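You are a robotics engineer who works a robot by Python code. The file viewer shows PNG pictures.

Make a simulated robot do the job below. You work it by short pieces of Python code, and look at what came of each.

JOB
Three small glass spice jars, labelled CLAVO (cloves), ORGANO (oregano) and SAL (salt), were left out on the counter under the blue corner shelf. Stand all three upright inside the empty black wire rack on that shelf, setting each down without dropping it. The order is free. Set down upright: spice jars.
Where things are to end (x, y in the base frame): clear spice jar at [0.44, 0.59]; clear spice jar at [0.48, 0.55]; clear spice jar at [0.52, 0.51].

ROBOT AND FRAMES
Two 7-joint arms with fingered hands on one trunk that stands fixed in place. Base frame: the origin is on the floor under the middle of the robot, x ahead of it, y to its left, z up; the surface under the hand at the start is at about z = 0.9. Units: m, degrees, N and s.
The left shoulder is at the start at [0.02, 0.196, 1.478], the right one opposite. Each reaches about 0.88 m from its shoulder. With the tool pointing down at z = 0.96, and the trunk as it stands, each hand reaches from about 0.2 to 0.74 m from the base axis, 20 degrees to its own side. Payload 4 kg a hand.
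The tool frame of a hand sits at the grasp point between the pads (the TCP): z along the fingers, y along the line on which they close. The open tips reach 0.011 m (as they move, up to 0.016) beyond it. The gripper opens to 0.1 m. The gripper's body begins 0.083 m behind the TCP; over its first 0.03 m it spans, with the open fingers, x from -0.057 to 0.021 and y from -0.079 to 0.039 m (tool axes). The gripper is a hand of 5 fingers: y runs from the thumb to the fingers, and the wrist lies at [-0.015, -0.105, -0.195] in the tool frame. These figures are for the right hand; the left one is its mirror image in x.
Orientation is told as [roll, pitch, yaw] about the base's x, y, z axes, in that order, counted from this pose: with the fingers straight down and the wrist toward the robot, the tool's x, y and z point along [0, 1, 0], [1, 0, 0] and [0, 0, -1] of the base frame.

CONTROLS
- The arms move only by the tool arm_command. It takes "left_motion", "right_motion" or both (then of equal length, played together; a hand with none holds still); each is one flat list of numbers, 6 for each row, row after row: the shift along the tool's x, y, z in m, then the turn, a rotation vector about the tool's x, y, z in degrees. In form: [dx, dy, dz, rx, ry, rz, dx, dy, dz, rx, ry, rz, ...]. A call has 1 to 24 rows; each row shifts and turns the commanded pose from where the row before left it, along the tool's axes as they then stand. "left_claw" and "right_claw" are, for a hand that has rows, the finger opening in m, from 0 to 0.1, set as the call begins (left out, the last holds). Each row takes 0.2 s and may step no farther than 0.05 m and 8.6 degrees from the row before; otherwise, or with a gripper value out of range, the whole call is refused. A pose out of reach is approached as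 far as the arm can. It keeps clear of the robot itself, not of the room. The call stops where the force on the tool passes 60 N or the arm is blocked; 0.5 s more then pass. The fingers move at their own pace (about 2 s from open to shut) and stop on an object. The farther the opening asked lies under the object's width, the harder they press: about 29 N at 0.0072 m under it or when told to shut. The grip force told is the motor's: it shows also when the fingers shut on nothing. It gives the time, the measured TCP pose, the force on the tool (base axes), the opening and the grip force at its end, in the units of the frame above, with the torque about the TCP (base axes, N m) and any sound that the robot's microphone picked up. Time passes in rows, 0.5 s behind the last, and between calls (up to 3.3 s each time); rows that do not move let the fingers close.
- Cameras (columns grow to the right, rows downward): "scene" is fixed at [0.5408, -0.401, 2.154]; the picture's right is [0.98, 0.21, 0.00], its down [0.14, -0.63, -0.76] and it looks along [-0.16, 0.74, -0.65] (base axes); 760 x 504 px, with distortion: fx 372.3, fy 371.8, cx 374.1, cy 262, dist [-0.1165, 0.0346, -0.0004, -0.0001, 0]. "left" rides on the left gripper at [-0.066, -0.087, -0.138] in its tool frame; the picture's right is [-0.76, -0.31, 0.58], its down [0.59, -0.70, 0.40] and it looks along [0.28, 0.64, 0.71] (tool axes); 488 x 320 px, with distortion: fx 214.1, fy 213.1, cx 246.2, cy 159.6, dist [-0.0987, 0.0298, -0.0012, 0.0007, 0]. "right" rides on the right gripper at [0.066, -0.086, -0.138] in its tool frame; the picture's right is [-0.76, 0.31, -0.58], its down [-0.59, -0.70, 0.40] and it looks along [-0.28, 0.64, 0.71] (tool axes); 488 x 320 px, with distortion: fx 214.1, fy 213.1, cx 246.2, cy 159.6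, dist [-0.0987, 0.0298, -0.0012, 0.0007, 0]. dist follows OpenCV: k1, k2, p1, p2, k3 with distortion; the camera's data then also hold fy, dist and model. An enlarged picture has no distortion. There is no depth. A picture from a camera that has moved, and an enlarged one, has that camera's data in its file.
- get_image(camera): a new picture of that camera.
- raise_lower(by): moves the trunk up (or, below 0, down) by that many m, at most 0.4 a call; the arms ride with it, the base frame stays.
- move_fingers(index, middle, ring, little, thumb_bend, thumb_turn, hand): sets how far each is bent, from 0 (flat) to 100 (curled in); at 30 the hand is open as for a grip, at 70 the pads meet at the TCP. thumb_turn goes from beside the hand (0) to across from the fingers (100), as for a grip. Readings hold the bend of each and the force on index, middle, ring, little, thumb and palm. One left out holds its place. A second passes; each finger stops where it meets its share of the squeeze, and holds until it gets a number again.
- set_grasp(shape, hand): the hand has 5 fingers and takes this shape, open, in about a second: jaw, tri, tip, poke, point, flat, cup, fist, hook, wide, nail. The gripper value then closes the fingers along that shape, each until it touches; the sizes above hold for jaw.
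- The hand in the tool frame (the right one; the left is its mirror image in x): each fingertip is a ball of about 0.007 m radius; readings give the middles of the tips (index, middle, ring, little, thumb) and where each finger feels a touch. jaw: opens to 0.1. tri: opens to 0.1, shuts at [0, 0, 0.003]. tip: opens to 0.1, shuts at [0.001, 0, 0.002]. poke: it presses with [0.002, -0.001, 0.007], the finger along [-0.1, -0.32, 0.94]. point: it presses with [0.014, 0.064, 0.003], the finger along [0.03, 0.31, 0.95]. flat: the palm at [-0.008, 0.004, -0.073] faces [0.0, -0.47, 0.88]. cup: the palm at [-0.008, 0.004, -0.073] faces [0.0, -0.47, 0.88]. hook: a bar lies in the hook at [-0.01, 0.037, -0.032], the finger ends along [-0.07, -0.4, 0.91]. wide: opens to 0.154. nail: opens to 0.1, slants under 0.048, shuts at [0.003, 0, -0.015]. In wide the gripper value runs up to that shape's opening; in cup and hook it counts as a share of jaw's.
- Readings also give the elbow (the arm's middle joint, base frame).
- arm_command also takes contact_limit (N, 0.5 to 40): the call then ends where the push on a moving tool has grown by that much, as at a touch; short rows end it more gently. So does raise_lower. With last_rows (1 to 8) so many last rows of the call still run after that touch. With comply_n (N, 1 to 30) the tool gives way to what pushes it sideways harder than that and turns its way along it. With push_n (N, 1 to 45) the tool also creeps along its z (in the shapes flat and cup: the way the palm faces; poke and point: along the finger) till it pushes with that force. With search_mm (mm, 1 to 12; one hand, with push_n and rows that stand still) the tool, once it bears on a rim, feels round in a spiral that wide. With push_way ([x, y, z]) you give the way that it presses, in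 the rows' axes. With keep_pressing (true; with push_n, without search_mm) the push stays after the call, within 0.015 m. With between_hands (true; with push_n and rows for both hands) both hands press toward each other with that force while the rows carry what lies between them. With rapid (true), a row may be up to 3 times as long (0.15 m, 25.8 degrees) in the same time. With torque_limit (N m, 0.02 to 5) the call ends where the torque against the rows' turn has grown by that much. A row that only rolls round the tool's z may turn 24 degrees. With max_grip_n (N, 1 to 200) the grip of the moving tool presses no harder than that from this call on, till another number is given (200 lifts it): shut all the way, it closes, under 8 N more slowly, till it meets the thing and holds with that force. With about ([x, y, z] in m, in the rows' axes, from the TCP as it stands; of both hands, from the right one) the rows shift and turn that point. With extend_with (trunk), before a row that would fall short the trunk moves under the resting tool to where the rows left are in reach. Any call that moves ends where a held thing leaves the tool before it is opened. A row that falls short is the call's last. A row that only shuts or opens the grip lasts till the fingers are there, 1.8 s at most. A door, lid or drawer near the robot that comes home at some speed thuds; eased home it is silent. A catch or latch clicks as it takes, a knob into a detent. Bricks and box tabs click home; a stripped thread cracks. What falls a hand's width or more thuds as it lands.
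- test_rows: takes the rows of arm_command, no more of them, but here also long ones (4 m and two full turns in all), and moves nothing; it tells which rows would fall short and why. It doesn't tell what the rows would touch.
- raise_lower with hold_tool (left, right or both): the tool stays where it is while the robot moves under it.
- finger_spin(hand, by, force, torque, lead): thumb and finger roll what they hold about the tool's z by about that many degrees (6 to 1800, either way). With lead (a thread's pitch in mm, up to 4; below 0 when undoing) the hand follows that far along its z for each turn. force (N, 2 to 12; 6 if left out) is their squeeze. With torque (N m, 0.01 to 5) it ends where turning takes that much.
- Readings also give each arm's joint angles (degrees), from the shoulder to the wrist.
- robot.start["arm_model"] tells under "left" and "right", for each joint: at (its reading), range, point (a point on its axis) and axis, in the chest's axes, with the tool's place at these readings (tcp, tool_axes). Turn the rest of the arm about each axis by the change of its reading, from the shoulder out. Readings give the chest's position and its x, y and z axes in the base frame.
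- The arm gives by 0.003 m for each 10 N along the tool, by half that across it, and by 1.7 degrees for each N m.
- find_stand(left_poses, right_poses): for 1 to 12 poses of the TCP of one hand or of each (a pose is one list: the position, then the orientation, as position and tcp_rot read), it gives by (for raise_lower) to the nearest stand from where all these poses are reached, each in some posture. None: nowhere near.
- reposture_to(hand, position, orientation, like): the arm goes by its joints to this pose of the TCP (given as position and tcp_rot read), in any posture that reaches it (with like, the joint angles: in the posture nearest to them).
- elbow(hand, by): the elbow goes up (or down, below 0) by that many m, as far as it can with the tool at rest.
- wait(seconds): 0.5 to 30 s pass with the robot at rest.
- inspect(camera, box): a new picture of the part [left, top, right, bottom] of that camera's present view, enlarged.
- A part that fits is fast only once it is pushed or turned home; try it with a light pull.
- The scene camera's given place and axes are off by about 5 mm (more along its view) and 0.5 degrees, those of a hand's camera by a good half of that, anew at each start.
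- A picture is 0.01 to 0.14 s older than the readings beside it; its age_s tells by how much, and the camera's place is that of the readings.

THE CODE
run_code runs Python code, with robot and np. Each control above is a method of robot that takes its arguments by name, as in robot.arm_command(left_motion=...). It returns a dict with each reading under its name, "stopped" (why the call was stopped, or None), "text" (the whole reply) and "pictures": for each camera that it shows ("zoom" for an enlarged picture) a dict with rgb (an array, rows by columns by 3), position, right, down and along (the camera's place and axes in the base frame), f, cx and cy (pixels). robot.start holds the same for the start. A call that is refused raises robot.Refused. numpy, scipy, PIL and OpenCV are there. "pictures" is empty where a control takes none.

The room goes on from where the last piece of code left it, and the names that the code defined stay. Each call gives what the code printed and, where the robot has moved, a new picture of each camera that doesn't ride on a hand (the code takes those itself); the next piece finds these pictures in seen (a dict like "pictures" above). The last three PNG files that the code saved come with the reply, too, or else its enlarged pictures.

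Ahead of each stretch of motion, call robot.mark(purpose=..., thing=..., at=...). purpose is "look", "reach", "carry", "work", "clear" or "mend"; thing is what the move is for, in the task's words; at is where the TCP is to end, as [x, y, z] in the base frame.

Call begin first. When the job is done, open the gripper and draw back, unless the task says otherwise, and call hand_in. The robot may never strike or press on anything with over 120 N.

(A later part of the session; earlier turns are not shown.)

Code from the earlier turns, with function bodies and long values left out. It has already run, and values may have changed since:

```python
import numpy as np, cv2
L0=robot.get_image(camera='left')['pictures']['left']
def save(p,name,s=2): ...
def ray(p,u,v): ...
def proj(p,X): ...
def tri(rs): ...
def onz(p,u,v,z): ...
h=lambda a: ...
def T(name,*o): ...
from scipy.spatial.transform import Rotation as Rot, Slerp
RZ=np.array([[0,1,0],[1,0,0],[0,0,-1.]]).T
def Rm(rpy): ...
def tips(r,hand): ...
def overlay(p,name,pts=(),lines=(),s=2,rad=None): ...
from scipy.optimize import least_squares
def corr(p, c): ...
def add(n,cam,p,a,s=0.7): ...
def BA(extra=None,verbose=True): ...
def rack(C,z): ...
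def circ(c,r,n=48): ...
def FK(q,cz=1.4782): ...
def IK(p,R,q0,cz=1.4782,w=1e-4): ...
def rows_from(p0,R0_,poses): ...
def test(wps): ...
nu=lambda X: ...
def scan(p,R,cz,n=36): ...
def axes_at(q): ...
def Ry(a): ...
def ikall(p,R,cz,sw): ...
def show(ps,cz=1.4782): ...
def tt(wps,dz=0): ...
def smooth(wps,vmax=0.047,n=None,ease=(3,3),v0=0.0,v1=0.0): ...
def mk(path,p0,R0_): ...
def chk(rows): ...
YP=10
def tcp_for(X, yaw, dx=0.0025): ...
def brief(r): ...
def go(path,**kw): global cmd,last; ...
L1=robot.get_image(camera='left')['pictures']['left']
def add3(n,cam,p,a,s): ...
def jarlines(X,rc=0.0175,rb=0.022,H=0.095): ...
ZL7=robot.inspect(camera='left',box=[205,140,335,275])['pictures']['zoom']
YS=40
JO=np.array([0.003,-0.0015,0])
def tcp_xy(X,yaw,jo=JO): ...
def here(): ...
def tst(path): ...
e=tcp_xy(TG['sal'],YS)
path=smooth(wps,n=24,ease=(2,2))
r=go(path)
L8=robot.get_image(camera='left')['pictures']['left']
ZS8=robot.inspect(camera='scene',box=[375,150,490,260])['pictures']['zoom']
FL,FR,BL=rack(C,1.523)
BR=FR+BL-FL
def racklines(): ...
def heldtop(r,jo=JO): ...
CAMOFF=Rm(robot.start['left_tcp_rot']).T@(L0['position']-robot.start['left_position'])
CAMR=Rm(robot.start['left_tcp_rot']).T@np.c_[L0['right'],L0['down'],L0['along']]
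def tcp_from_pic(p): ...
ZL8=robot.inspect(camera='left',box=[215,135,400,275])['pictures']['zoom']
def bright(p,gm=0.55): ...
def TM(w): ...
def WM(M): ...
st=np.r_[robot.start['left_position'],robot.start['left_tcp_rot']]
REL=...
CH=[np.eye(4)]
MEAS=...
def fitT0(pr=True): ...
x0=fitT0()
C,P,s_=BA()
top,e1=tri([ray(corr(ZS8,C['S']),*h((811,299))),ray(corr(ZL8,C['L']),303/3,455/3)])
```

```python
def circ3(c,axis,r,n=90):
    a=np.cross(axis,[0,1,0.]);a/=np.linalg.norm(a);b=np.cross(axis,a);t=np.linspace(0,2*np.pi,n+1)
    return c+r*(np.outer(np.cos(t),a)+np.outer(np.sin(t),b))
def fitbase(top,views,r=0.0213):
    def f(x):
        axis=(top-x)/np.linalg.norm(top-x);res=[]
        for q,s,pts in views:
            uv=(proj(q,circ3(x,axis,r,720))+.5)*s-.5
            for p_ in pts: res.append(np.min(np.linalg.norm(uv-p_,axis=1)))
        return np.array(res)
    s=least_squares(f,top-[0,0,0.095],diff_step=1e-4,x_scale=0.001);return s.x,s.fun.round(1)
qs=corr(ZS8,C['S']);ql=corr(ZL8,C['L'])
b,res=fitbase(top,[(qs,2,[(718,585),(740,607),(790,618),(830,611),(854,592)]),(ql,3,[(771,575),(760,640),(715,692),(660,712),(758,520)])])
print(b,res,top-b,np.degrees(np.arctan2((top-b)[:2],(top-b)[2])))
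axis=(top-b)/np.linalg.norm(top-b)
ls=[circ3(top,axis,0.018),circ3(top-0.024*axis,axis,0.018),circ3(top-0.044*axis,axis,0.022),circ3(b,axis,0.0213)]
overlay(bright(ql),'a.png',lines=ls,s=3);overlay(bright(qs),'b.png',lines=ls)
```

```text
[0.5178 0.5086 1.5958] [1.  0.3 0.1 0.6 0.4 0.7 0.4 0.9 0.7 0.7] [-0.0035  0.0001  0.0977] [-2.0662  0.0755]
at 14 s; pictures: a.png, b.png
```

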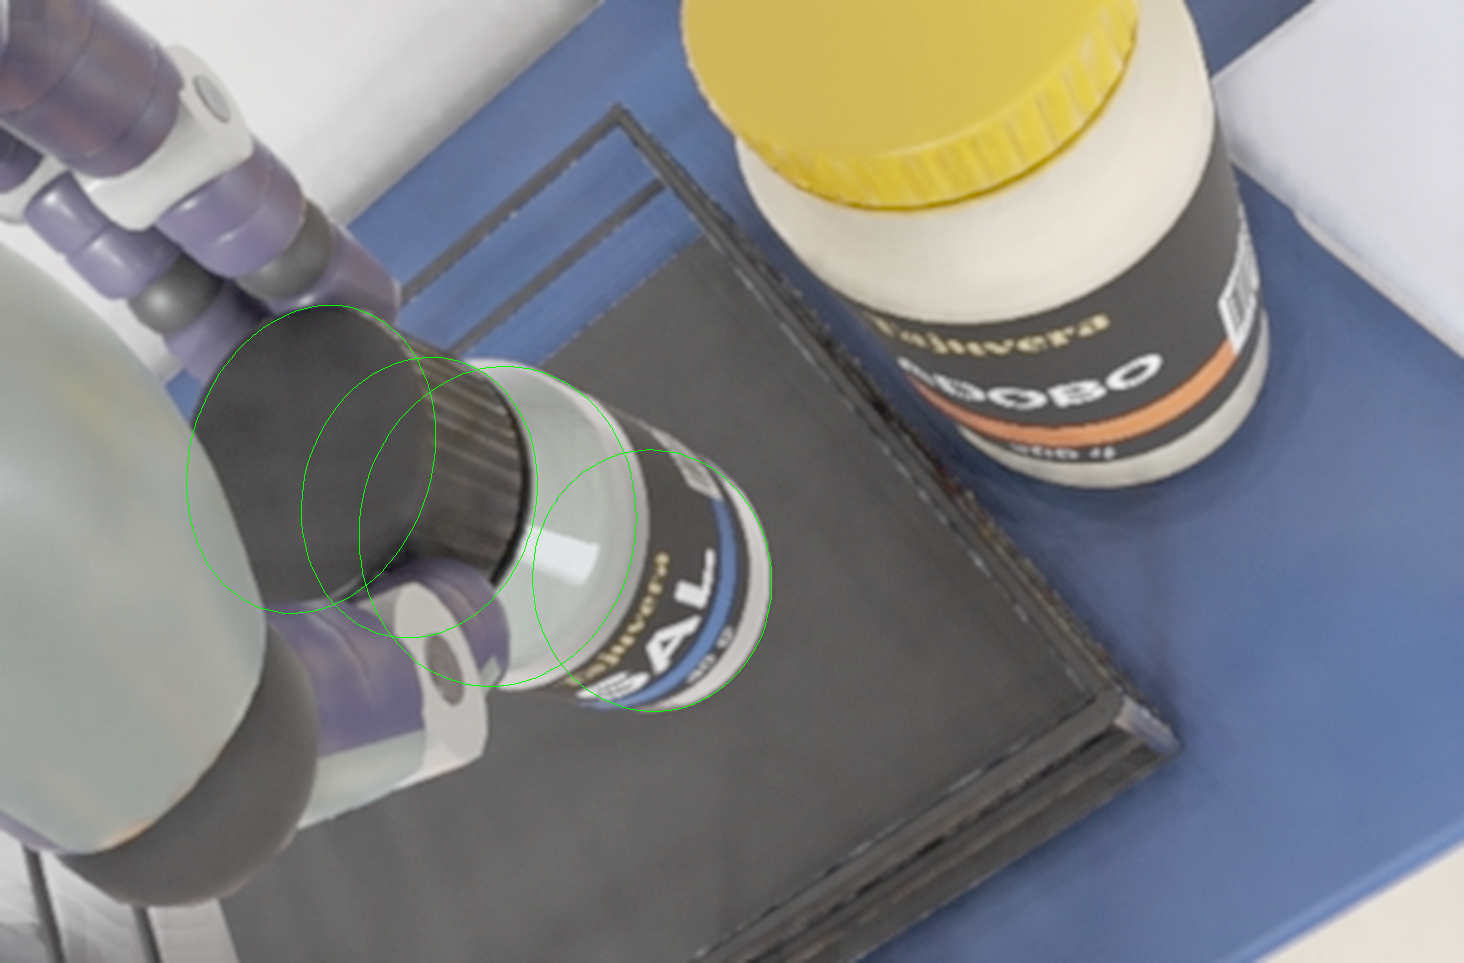

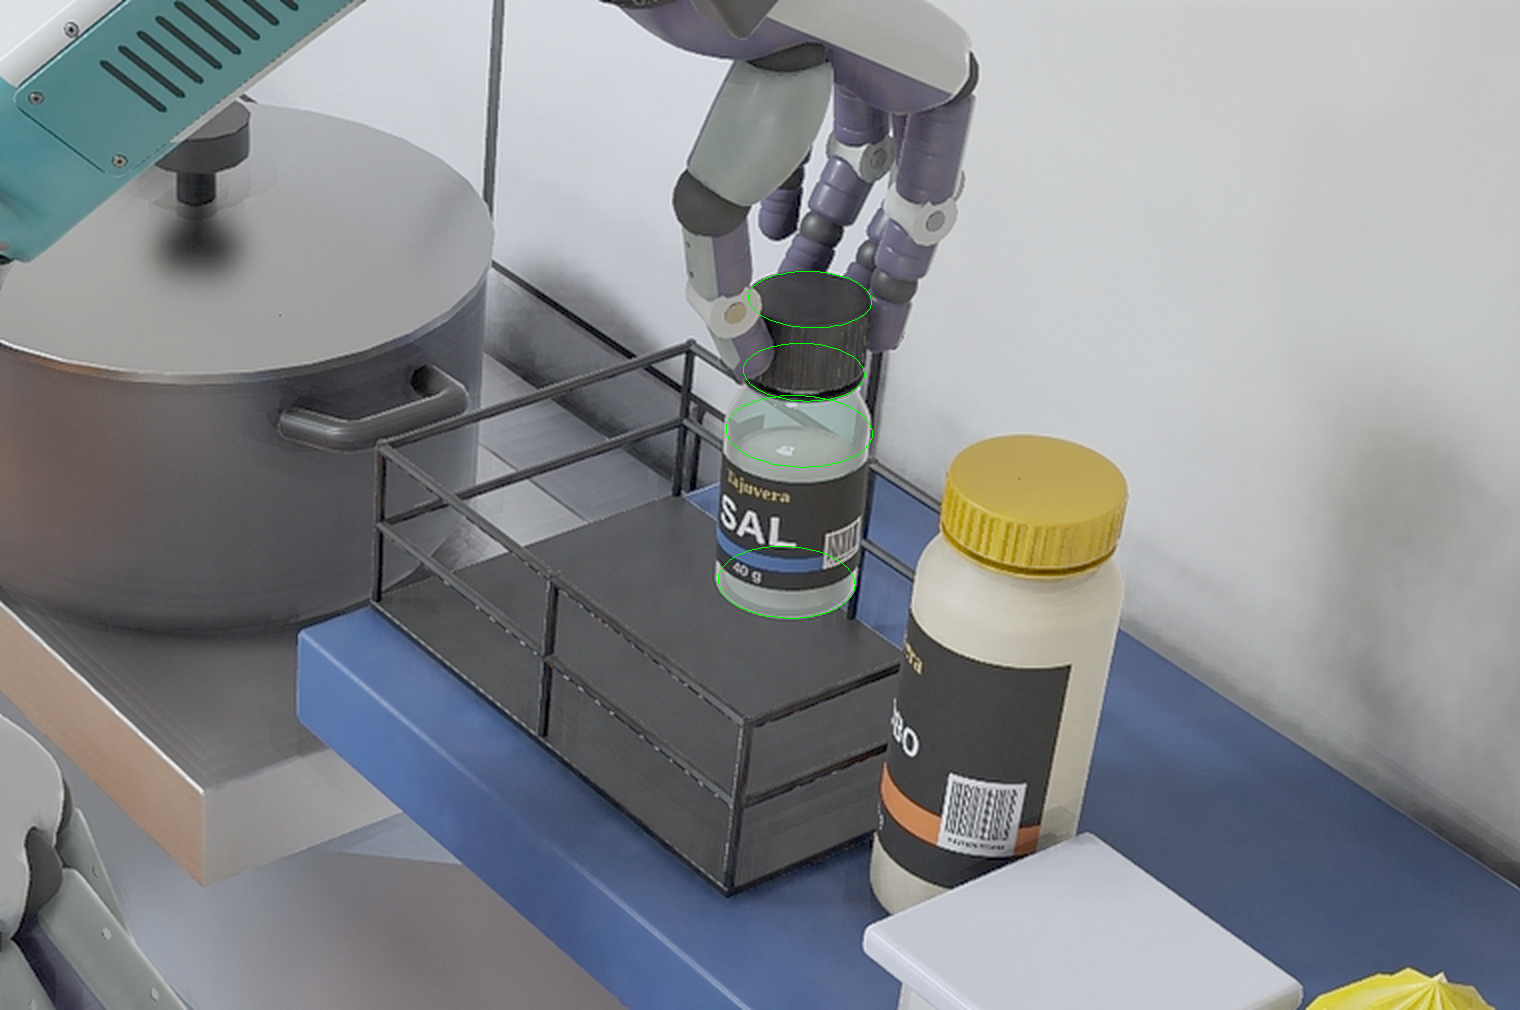

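```python
cmd=WM(TM(x0)@CH[-1])
end=np.array([0.527,0.511,1.624,-0.2,1.7,YS])
path=list(smooth([cmd,end],n=4,ease=(1,1)))+[end-[0,0,0.0016*(i+1),0,0,0] for i in range(10)]
if tst(path):
    r=go(path,contact_limit=2.5)
    print(r['text'][:400])
    ZS9=robot.inspect(camera='scene',box=[385,170,475,255])['pictures']['zoom']
    save(bright(ZS9),'a.png',2)
```

```text
(14, np.float64(0.0206), np.float64(0.7)) every row is in reach
aim [ 0.527  0.511  1.608 -0.2    1.7   40.   ] err [ 0.0007  0.0004  0.0098  0.2     0.1    -0.2   ]
  stopped stopped in row 12 (left hand): the force on the tool changed by as much as was asked; the commanded pose now lies on the row's line, as far along as the tool got
  t 18.7
  left_position [0.5277, 0.5114, 1.6178]
  left_tcp_rot [0.0, 1.8, 39.8]
  left_wrist_force [-0.3, -0.9, 0.0]
  left_torque [0.03, 0.0, 0.01]
  left_width 0.0265
  left_finger_force 10.8
  left_finger forces [5.6, 3.9, 0.0, 0.0, 9.1, 0.0]
  left_fingertips [[-0.0057, 0.0187, 0.0032], [0.0111, 0.0198, 0.0033], [0.0267, 0.0112, 0.0013], [0.0431, 0.0142, -0.0105], [-0.0012, -0.0245, 0.003]]
  left_joint angles [134.3, 55.0, -100.3, 61.2, 74.8, -98.3, 37.2]
  left_elbow [0.1866, 0.4605, 1.6284]
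  chest position [0.0009, -0.0008, 1.4783]
  + left_touch [[-0.0048, 0.0154, 0.0041], [0.009, 0.0151, 0.0043], None, None, [0.0, -0.0198, 0.0027]]
  + left joints allow a turn about the tool's z of [60.0, -60.0]
  + stopped in row 12 (left hand) the force on the tool changed by as much as was asked; the commanded pose now lies on the row's line, as far along as the tool got
t: 18.7
left_position: [0.5277, 0.5114, 1.6178]
left_tcp_rot: [0.0, 1.8, 39.8]
left_wrist_force: [-0.3, -0.9, 0.0]
left_torque: [0.03, 0.0, 0.01]
left_width: 0.0265
left_finger_force: 10.8
left_shape: jaw
left_bend: [60.0, 59.0, 66.0, 66.0, 56.0, 100.0]
left_finger forces: [5.6, 3.9, 0.0, 0.0, 9.1, 0.0]
left_fingertips: [[-0.0057, 0.0187, 0.0032], [0.0111, 0.0198, 0.0033], [0.0267, 0.0112, 0.0013]
at 19 s; pictures: scene, a.png
```

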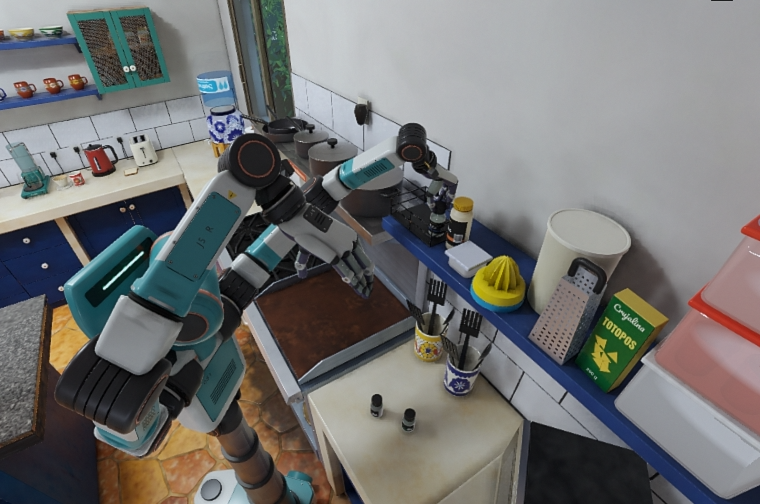

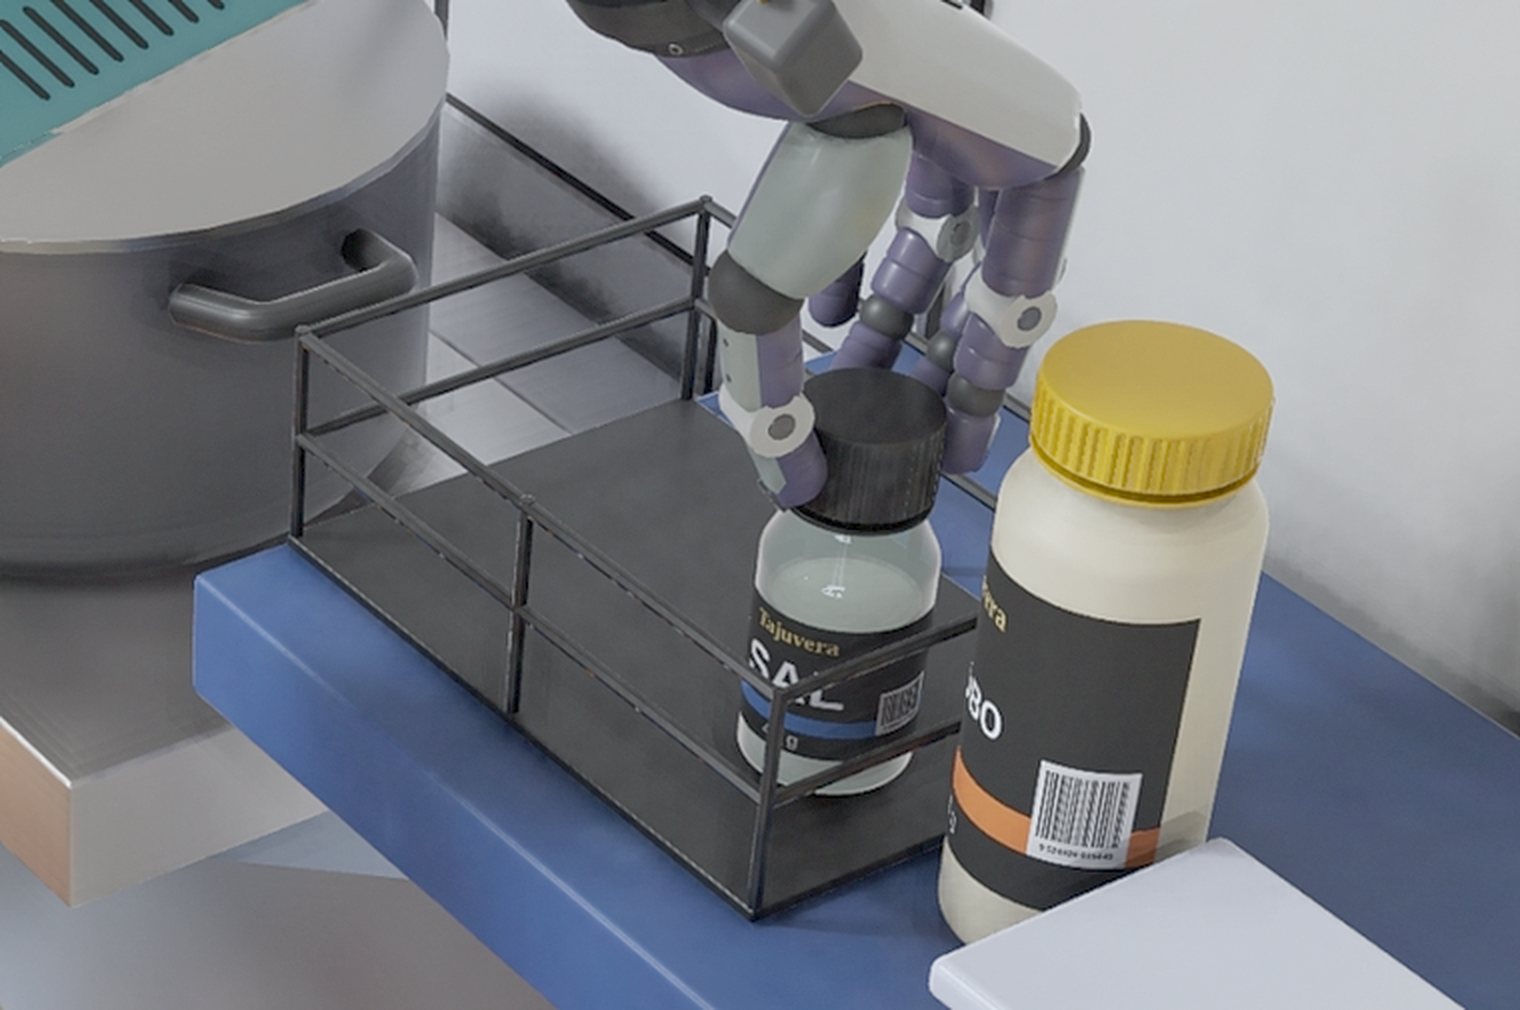

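```python
cmd=np.r_[0.5272,0.5111,1.6172,-0.2,1.7,40.0]
robot.mark(purpose='clear',thing='SAL spice jar',at=[0.525,0.509,1.66])
r=robot.arm_command(left_motion=[0]*6,left_claw=0.062);last=r;brief(r)
ZS9=robot.inspect(camera='scene',box=[385,170,475,255])['pictures']['zoom']
X=np.array([0.5228,0.5105,1.6255])
overlay(bright(corr(ZS9,C['S'])),'a.png',lines=jarlines(X,0.018,H=0.098))
ZL9=robot.inspect(camera='left',box=[215,135,400,275])['pictures']['zoom']
overlay(bright(corr(ZL9,C['L'])),'b.png',lines=jarlines(X,0.018,H=0.098),s=3)
```

```text
stopped None
  t 20.2
  left_position [0.5261, 0.5106, 1.618]
  left_tcp_rot [-0.1, 1.8, 39.8]
  left_wrist_force [-0.8, -0.9, 0.9]
  left_torque [0.01, 0.01, 0.02]
  left_width 0.0635
  left_finger_force 0.0
  left_finger forces [0.0, 0.1, 0.0, 0.0, 0.0, 0.0]
  left_fingertips [[-0.0057, 0.0386, 0.0044], [0.0107, 0.0379, 0.0036], [0.0269, 0.0378, 0.0012], [0.0426, 0.0389, -0.0142], [-0.0001, -0.0391, 0.0028]]
  left_joint angles [134.3, 55.2, -100.3, 61.4, 74.8, -98.3, 37.3]
  left_elbow [0.181, 0.4597, 1.6287]
  chest position [0.0009, -0.0006, 1.4783]
  + left_mean force [0.19, -0.23, 0.14]
  + right_mean force [-0.17, -0.01, 0.08]
  + left joints allow a turn about the tool's z of [60.0, -60.0]
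at 20 s; pictures: scene, a.png, b.png
```

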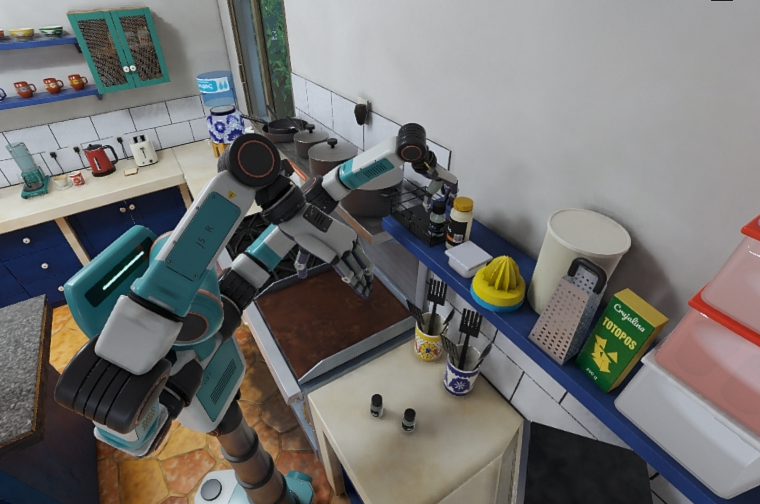

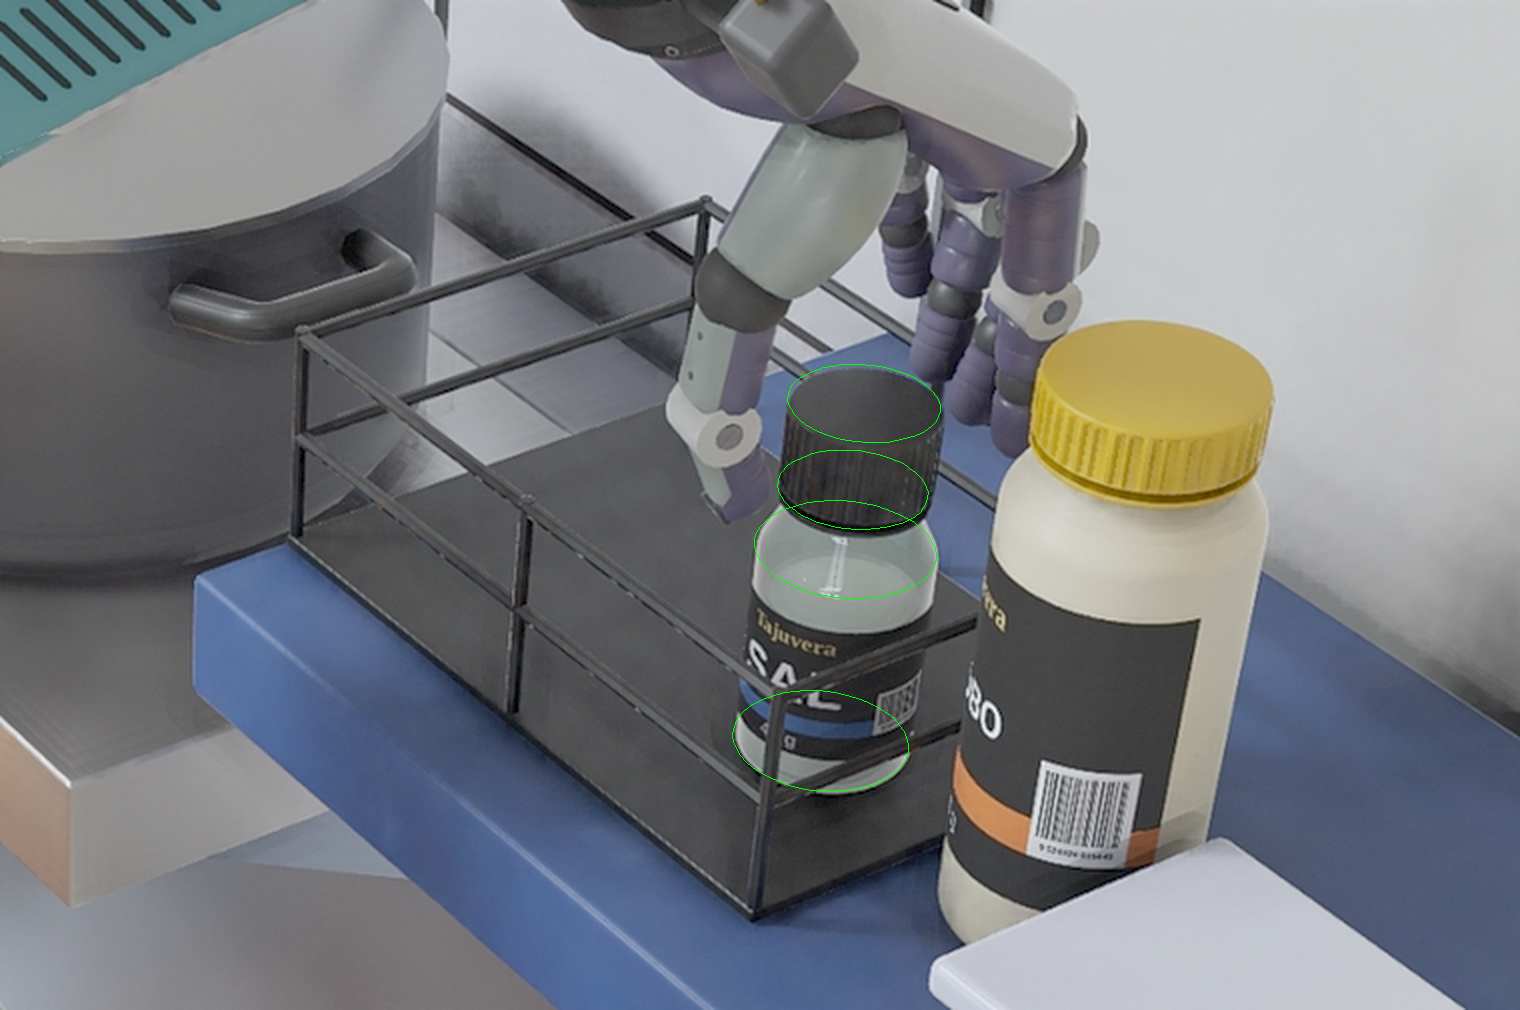

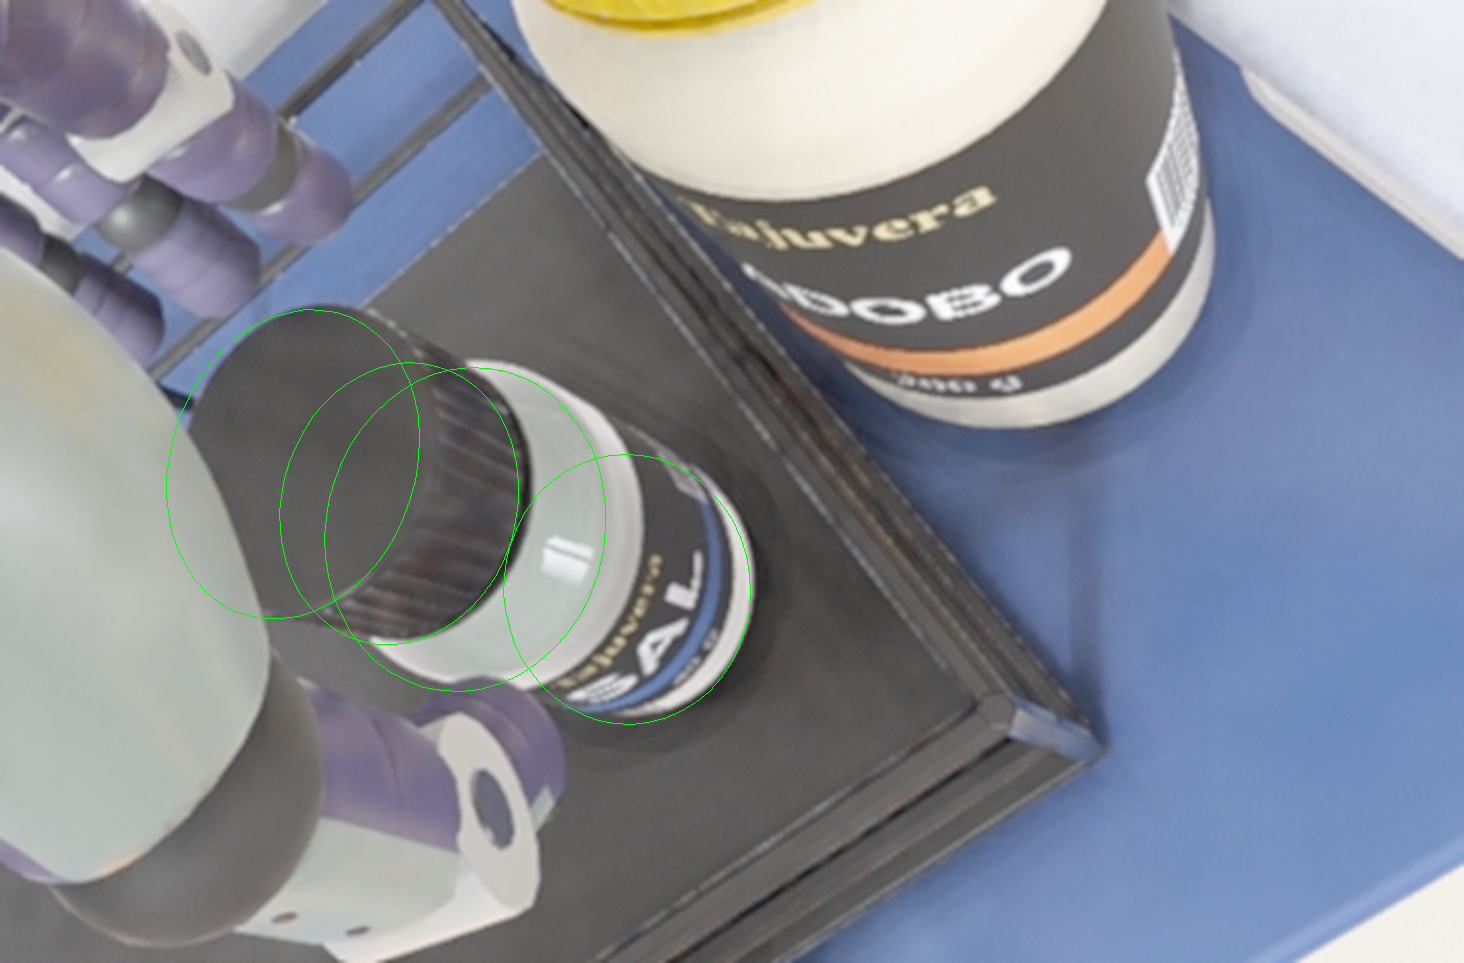

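```python
JO=np.array([0.003,-0.0022,0])
cmd=np.r_[0.5268,0.5108,1.6176,-0.2,1.7,40.0]
g=tcp_xy(P['oreg'],YP,JO);print(g)
wps=[cmd,[0.524,0.508,1.655,0,1,40],[0.475,0.46,1.675,0,0,37],[0.41,0.385,1.625,0,0,29],[0.40,0.34,1.47,0,0,21],[0.47,0.255,1.22,0,0,13],[g[0]-0.004,g[1]+0.003,1.05,0,0,YP]]
path=smooth(wps,n=24,ease=(3,3))
for w in path[:9]: print(w.round(3),round(nu(w)[0],3))
if tst(path):
    robot.mark(purpose='reach',thing='ORGANO spice jar',at=[float(g[0]),float(g[1]),0.992])
    r=go(path)
    ZL10=robot.inspect(camera='left',box=[205,160,335,290])['pictures']['zoom']
    ZS10=robot.inspect(camera='scene',box=[362,380,445,450])['pictures']['zoom']
    print(tcp_from_pic(ZL10))
    X=P['oreg']-[0,0,0.002]
    overlay(corr(ZL10,C['L']),'a.png',tips(r,'left'),jarlines(X,0.018,H=0.098),s=3,rad=0.007)
    overlay(corr(ZS10,C['S']),'b.png',tips(r,'left'),jarlines(X,0.018,H=0.098),rad=0.007)
```

```text
[0.5262 0.208 ]
[ 0.527  0.511  1.628 -0.14   1.537 40.   ] 0.733
[ 0.525  0.509  1.648 -0.024  1.185 40.   ] 0.731
[ 0.51   0.495  1.667  0.     0.494 39.331] 0.711
[ 0.482  0.467  1.674  0.     0.034 37.546] 0.671
[ 0.455  0.439  1.67   0.     0.    35.151] 0.632
[ 0.429  0.412  1.653  0.     0.    32.385] 0.595
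[ 0.411  0.387  1.628  0.     0.    29.329] 0.564
[ 0.406  0.37   1.592  0.     0.    26.568] 0.549
[ 0.403  0.36   1.554  0.     0.    24.522] 0.539
(24, np.float64(0.0403), np.float64(3.1)) every row is in reach
aim [ 0.5222  0.211   1.05    0.      0.     10.    ] err [-0.0028  0.0005 -0.0015  0.1     0.1     0.1   ]
  stopped None
  t 25.4
  left_position [0.5194, 0.2115, 1.0485]
  left_tcp_rot [0.1, 0.1, 10.1]
  left_wrist_force [0.4, -1.1, 0.4]
  left_torque [0.0, 0.0, -0.01]
  left_width 0.0634
  left_finger_force 0.1
  left_finger forces [0.1, 0.0, 0.0, 0.1, 0.0, 0.0]
  left_fingertips [[-0.0057, 0.0386, 0.0044], [0.0107, 0.0379, 0.0036], [0.0269, 0.0378, 0.0012], [0.0426, 0.0389, -0.0142], [-0.0001, -0.0391, 0.0028]]
  left_joint angles [81.2, 46.7, -119.8, 103.4, 28.4, -54.5, 99.7]
  left_elbow [0.2692, 0.4283, 1.4266]
  chest position [0.0013, -0.0001, 1.4788]
  + left joints allow a turn about the tool's z of [50.0, -130.0]
(array([0.5197, 0.2118, 1.0481]), array([ 0.2095,  0.228 , 10.1072]))
at 25 s; pictures: scene, a.png, b.png
```

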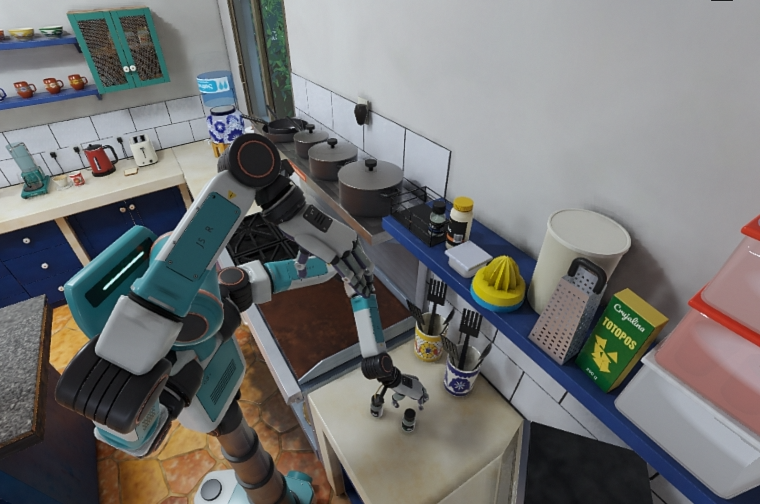

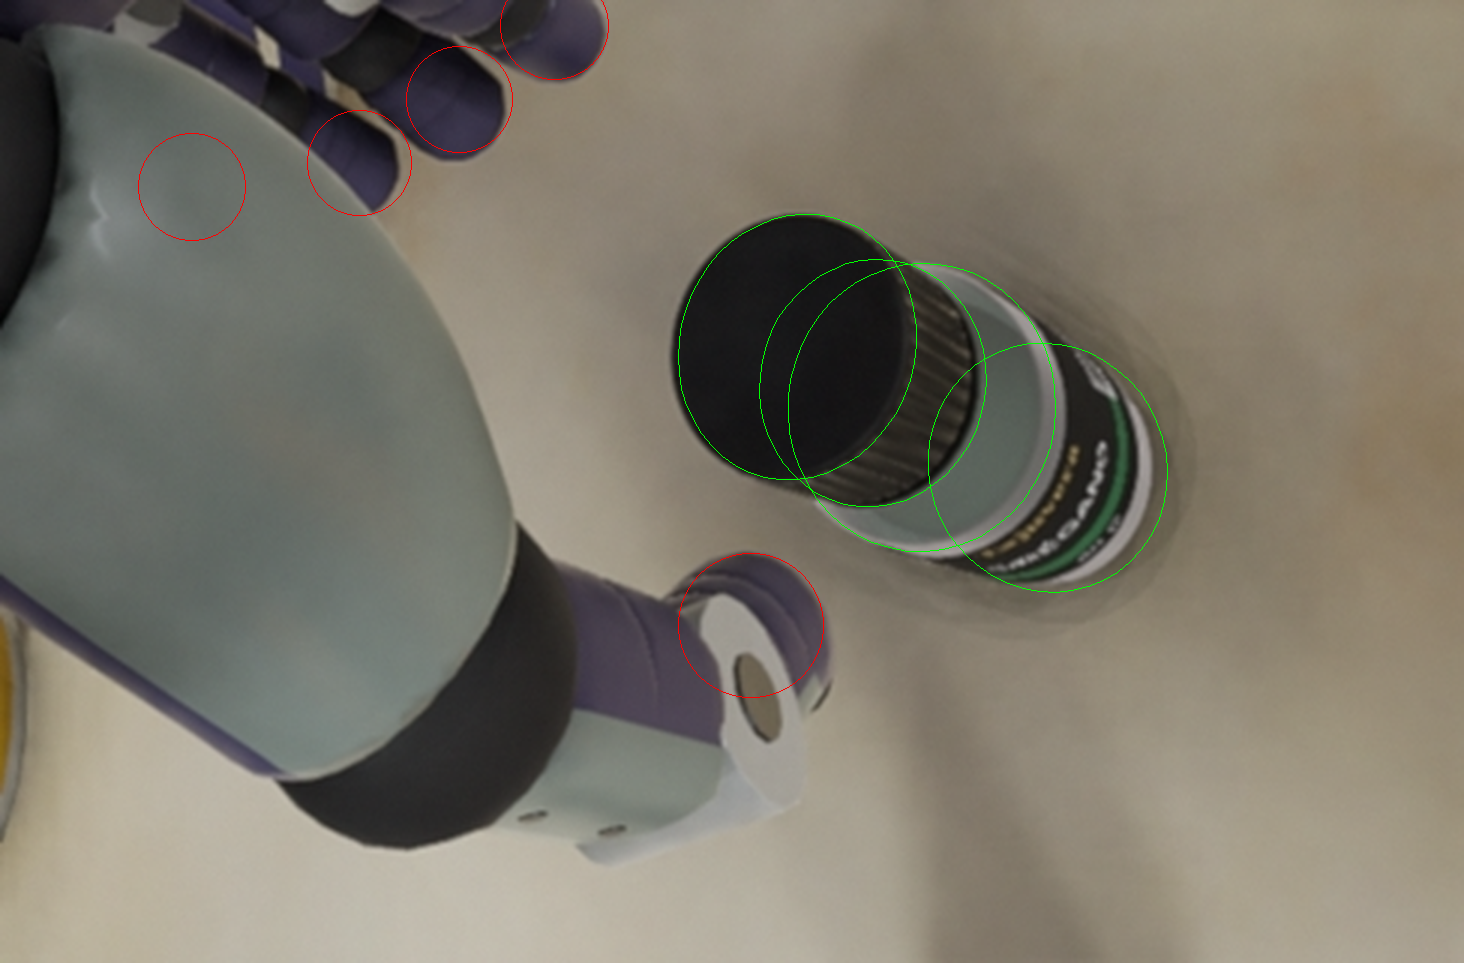

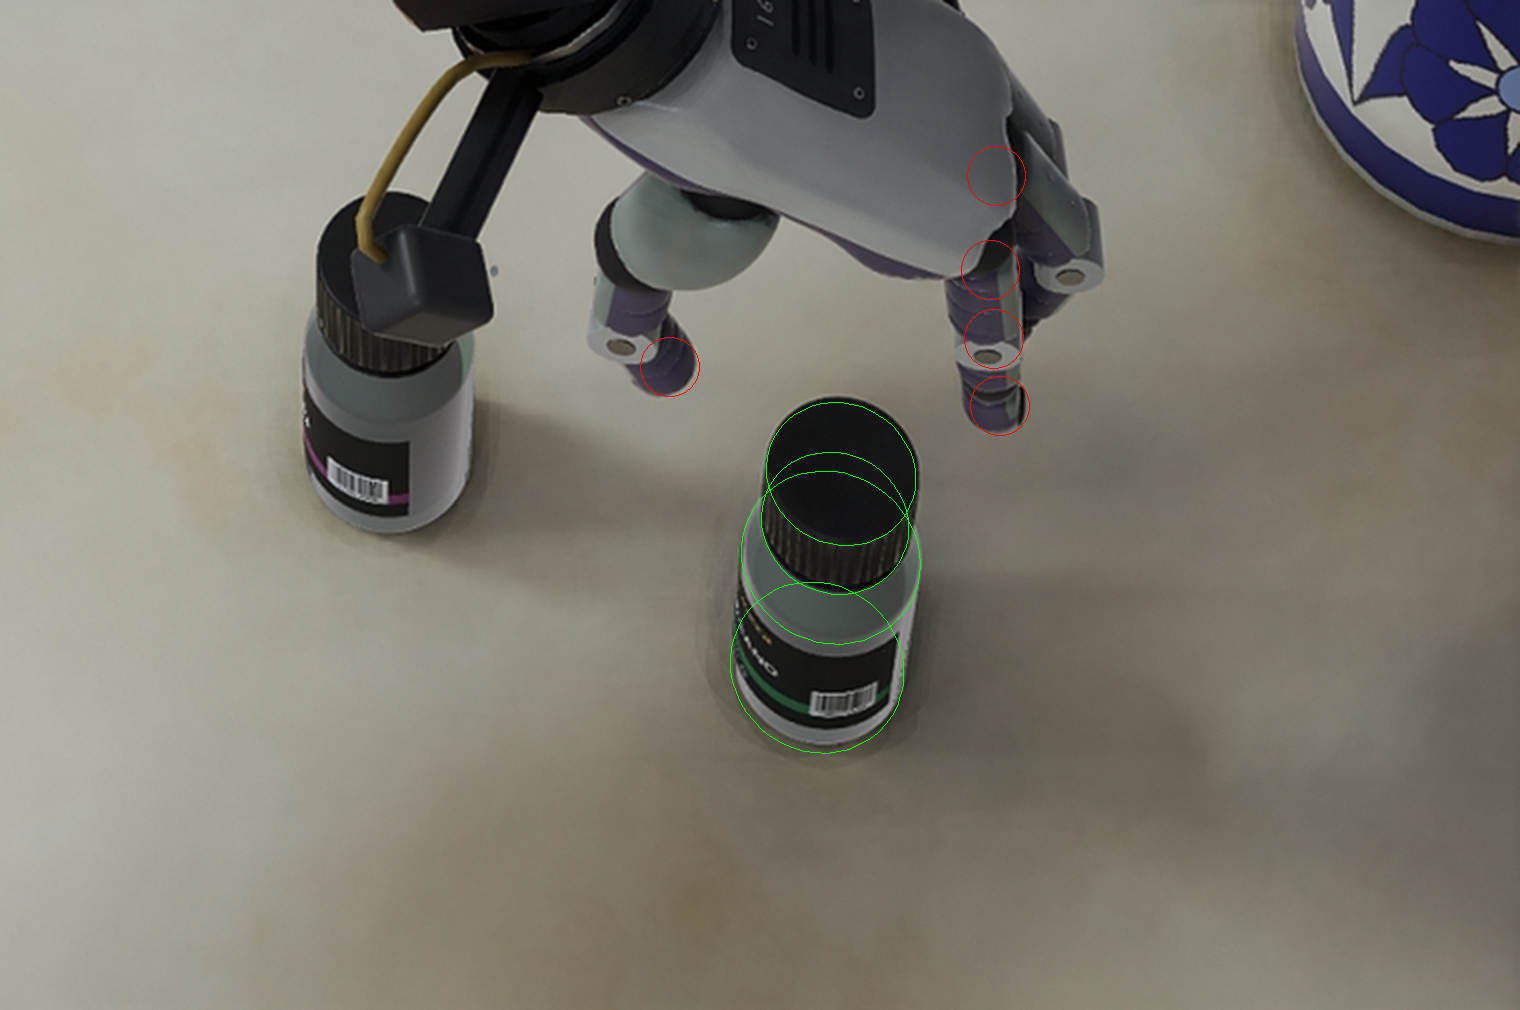

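```python
cmd=np.r_[0.5196,0.2116,1.0484,0.05,0.22,10.05]
g=tcp_xy([0.5233,0.211],YP,JO)
path=smooth([cmd,[g[0],g[1],1.02,0,0,YP],[g[0],g[1],0.993,0,0,YP]],n=4,ease=(1,2))
r=go(path)
assert np.linalg.norm(np.array(r['left_position'])-path[-1][:3])<0.004 and max(r['left_finger forces'])<0.5
r=robot.arm_command(left_motion=[0]*6,left_claw=0.021,max_grip_n=14);last=r;brief(r)
ZL11=robot.inspect(camera='left',box=[205,140,335,275])['pictures']['zoom']
ZS11=robot.inspect(camera='scene',box=[362,380,445,450])['pictures']['zoom']
overlay(corr(ZL11,C['L']),'a.png',tips(r,'left'),jarlines(X,0.018,H=0.098),s=3,rad=0.007)
overlay(corr(ZS11,C['S']),'b.png',tips(r,'left'),jarlines(X,0.018,H=0.098),rad=0.007)
```

```text
aim [ 0.526   0.2084  0.993   0.      0.     10.    ] err [0.0008 0.002  0.0002 0.1    0.     0.1   ]
  stopped None
  t 26.6
  left_position [0.5268, 0.2104, 0.9932]
  left_tcp_rot [0.1, 0.0, 10.1]
  left_wrist_force [-0.8, 0.7, 0.4]
  left_torque [-0.02, 0.03, 0.0]
  left_width 0.0634
  left_finger_force 0.0
  left_finger forces [0.0, 0.0, 0.0, 0.1, 0.0, 0.0]
  left_fingertips [[-0.0057, 0.0386, 0.0044], [0.0107, 0.0379, 0.0036], [0.0269, 0.0378, 0.0012], [0.0426, 0.0389, -0.0142], [-0.0001, -0.0391, 0.0028]]
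  left_joint angles [74.7, 42.0, -119.9, 94.2, 23.9, -50.1, 103.1]
  left_elbow [0.2807, 0.405, 1.3924]
  chest position [0.0014, -0.0002, 1.4788]
  + left joints allow a turn about the tool's z of [140.0, -140.0]
  stopped None
  t 28.1
  left_position [0.5267, 0.2105, 0.9933]
  left_tcp_rot [0.1, 0.0, 10.1]
  left_wrist_force [1.5, -0.2, -0.6]
  left_torque [0.02, -0.05, 0.0]
  left_width 0.029
  left_finger_force 9.7
  left_finger forces [3.8, 4.3, 0.0, 0.0, 7.6, 0.0]
  left_fingertips [[-0.006, 0.0191, 0.0044], [0.0114, 0.0203, 0.005], [0.0266, 0.0145, -0.0002], [0.0427, 0.0152, -0.0113], [-0.0004, -0.0255, 0.0017]]
  left_joint angles [74.7, 42.0, -119.9, 94.2, 23.8, -50.2, 103.1]
  left_elbow [0.2807, 0.405, 1.3924]
  chest position [0.0013, -0.0001, 1.4788]
  + left_mean force [-0.26, -0.16, 0.31]
  + left_touch [[-0.004, 0.0139, 0.0037], [0.009, 0.0146, 0.0056], None, None, [0.0003, -0.0211, 0.0013]]
  + right_mean force [0.13, 0.08, 0.09]
  + left joints allow a turn about the tool's z of [140.0, -140.0]
at 28 s; pictures: scene, a.png, b.png
```

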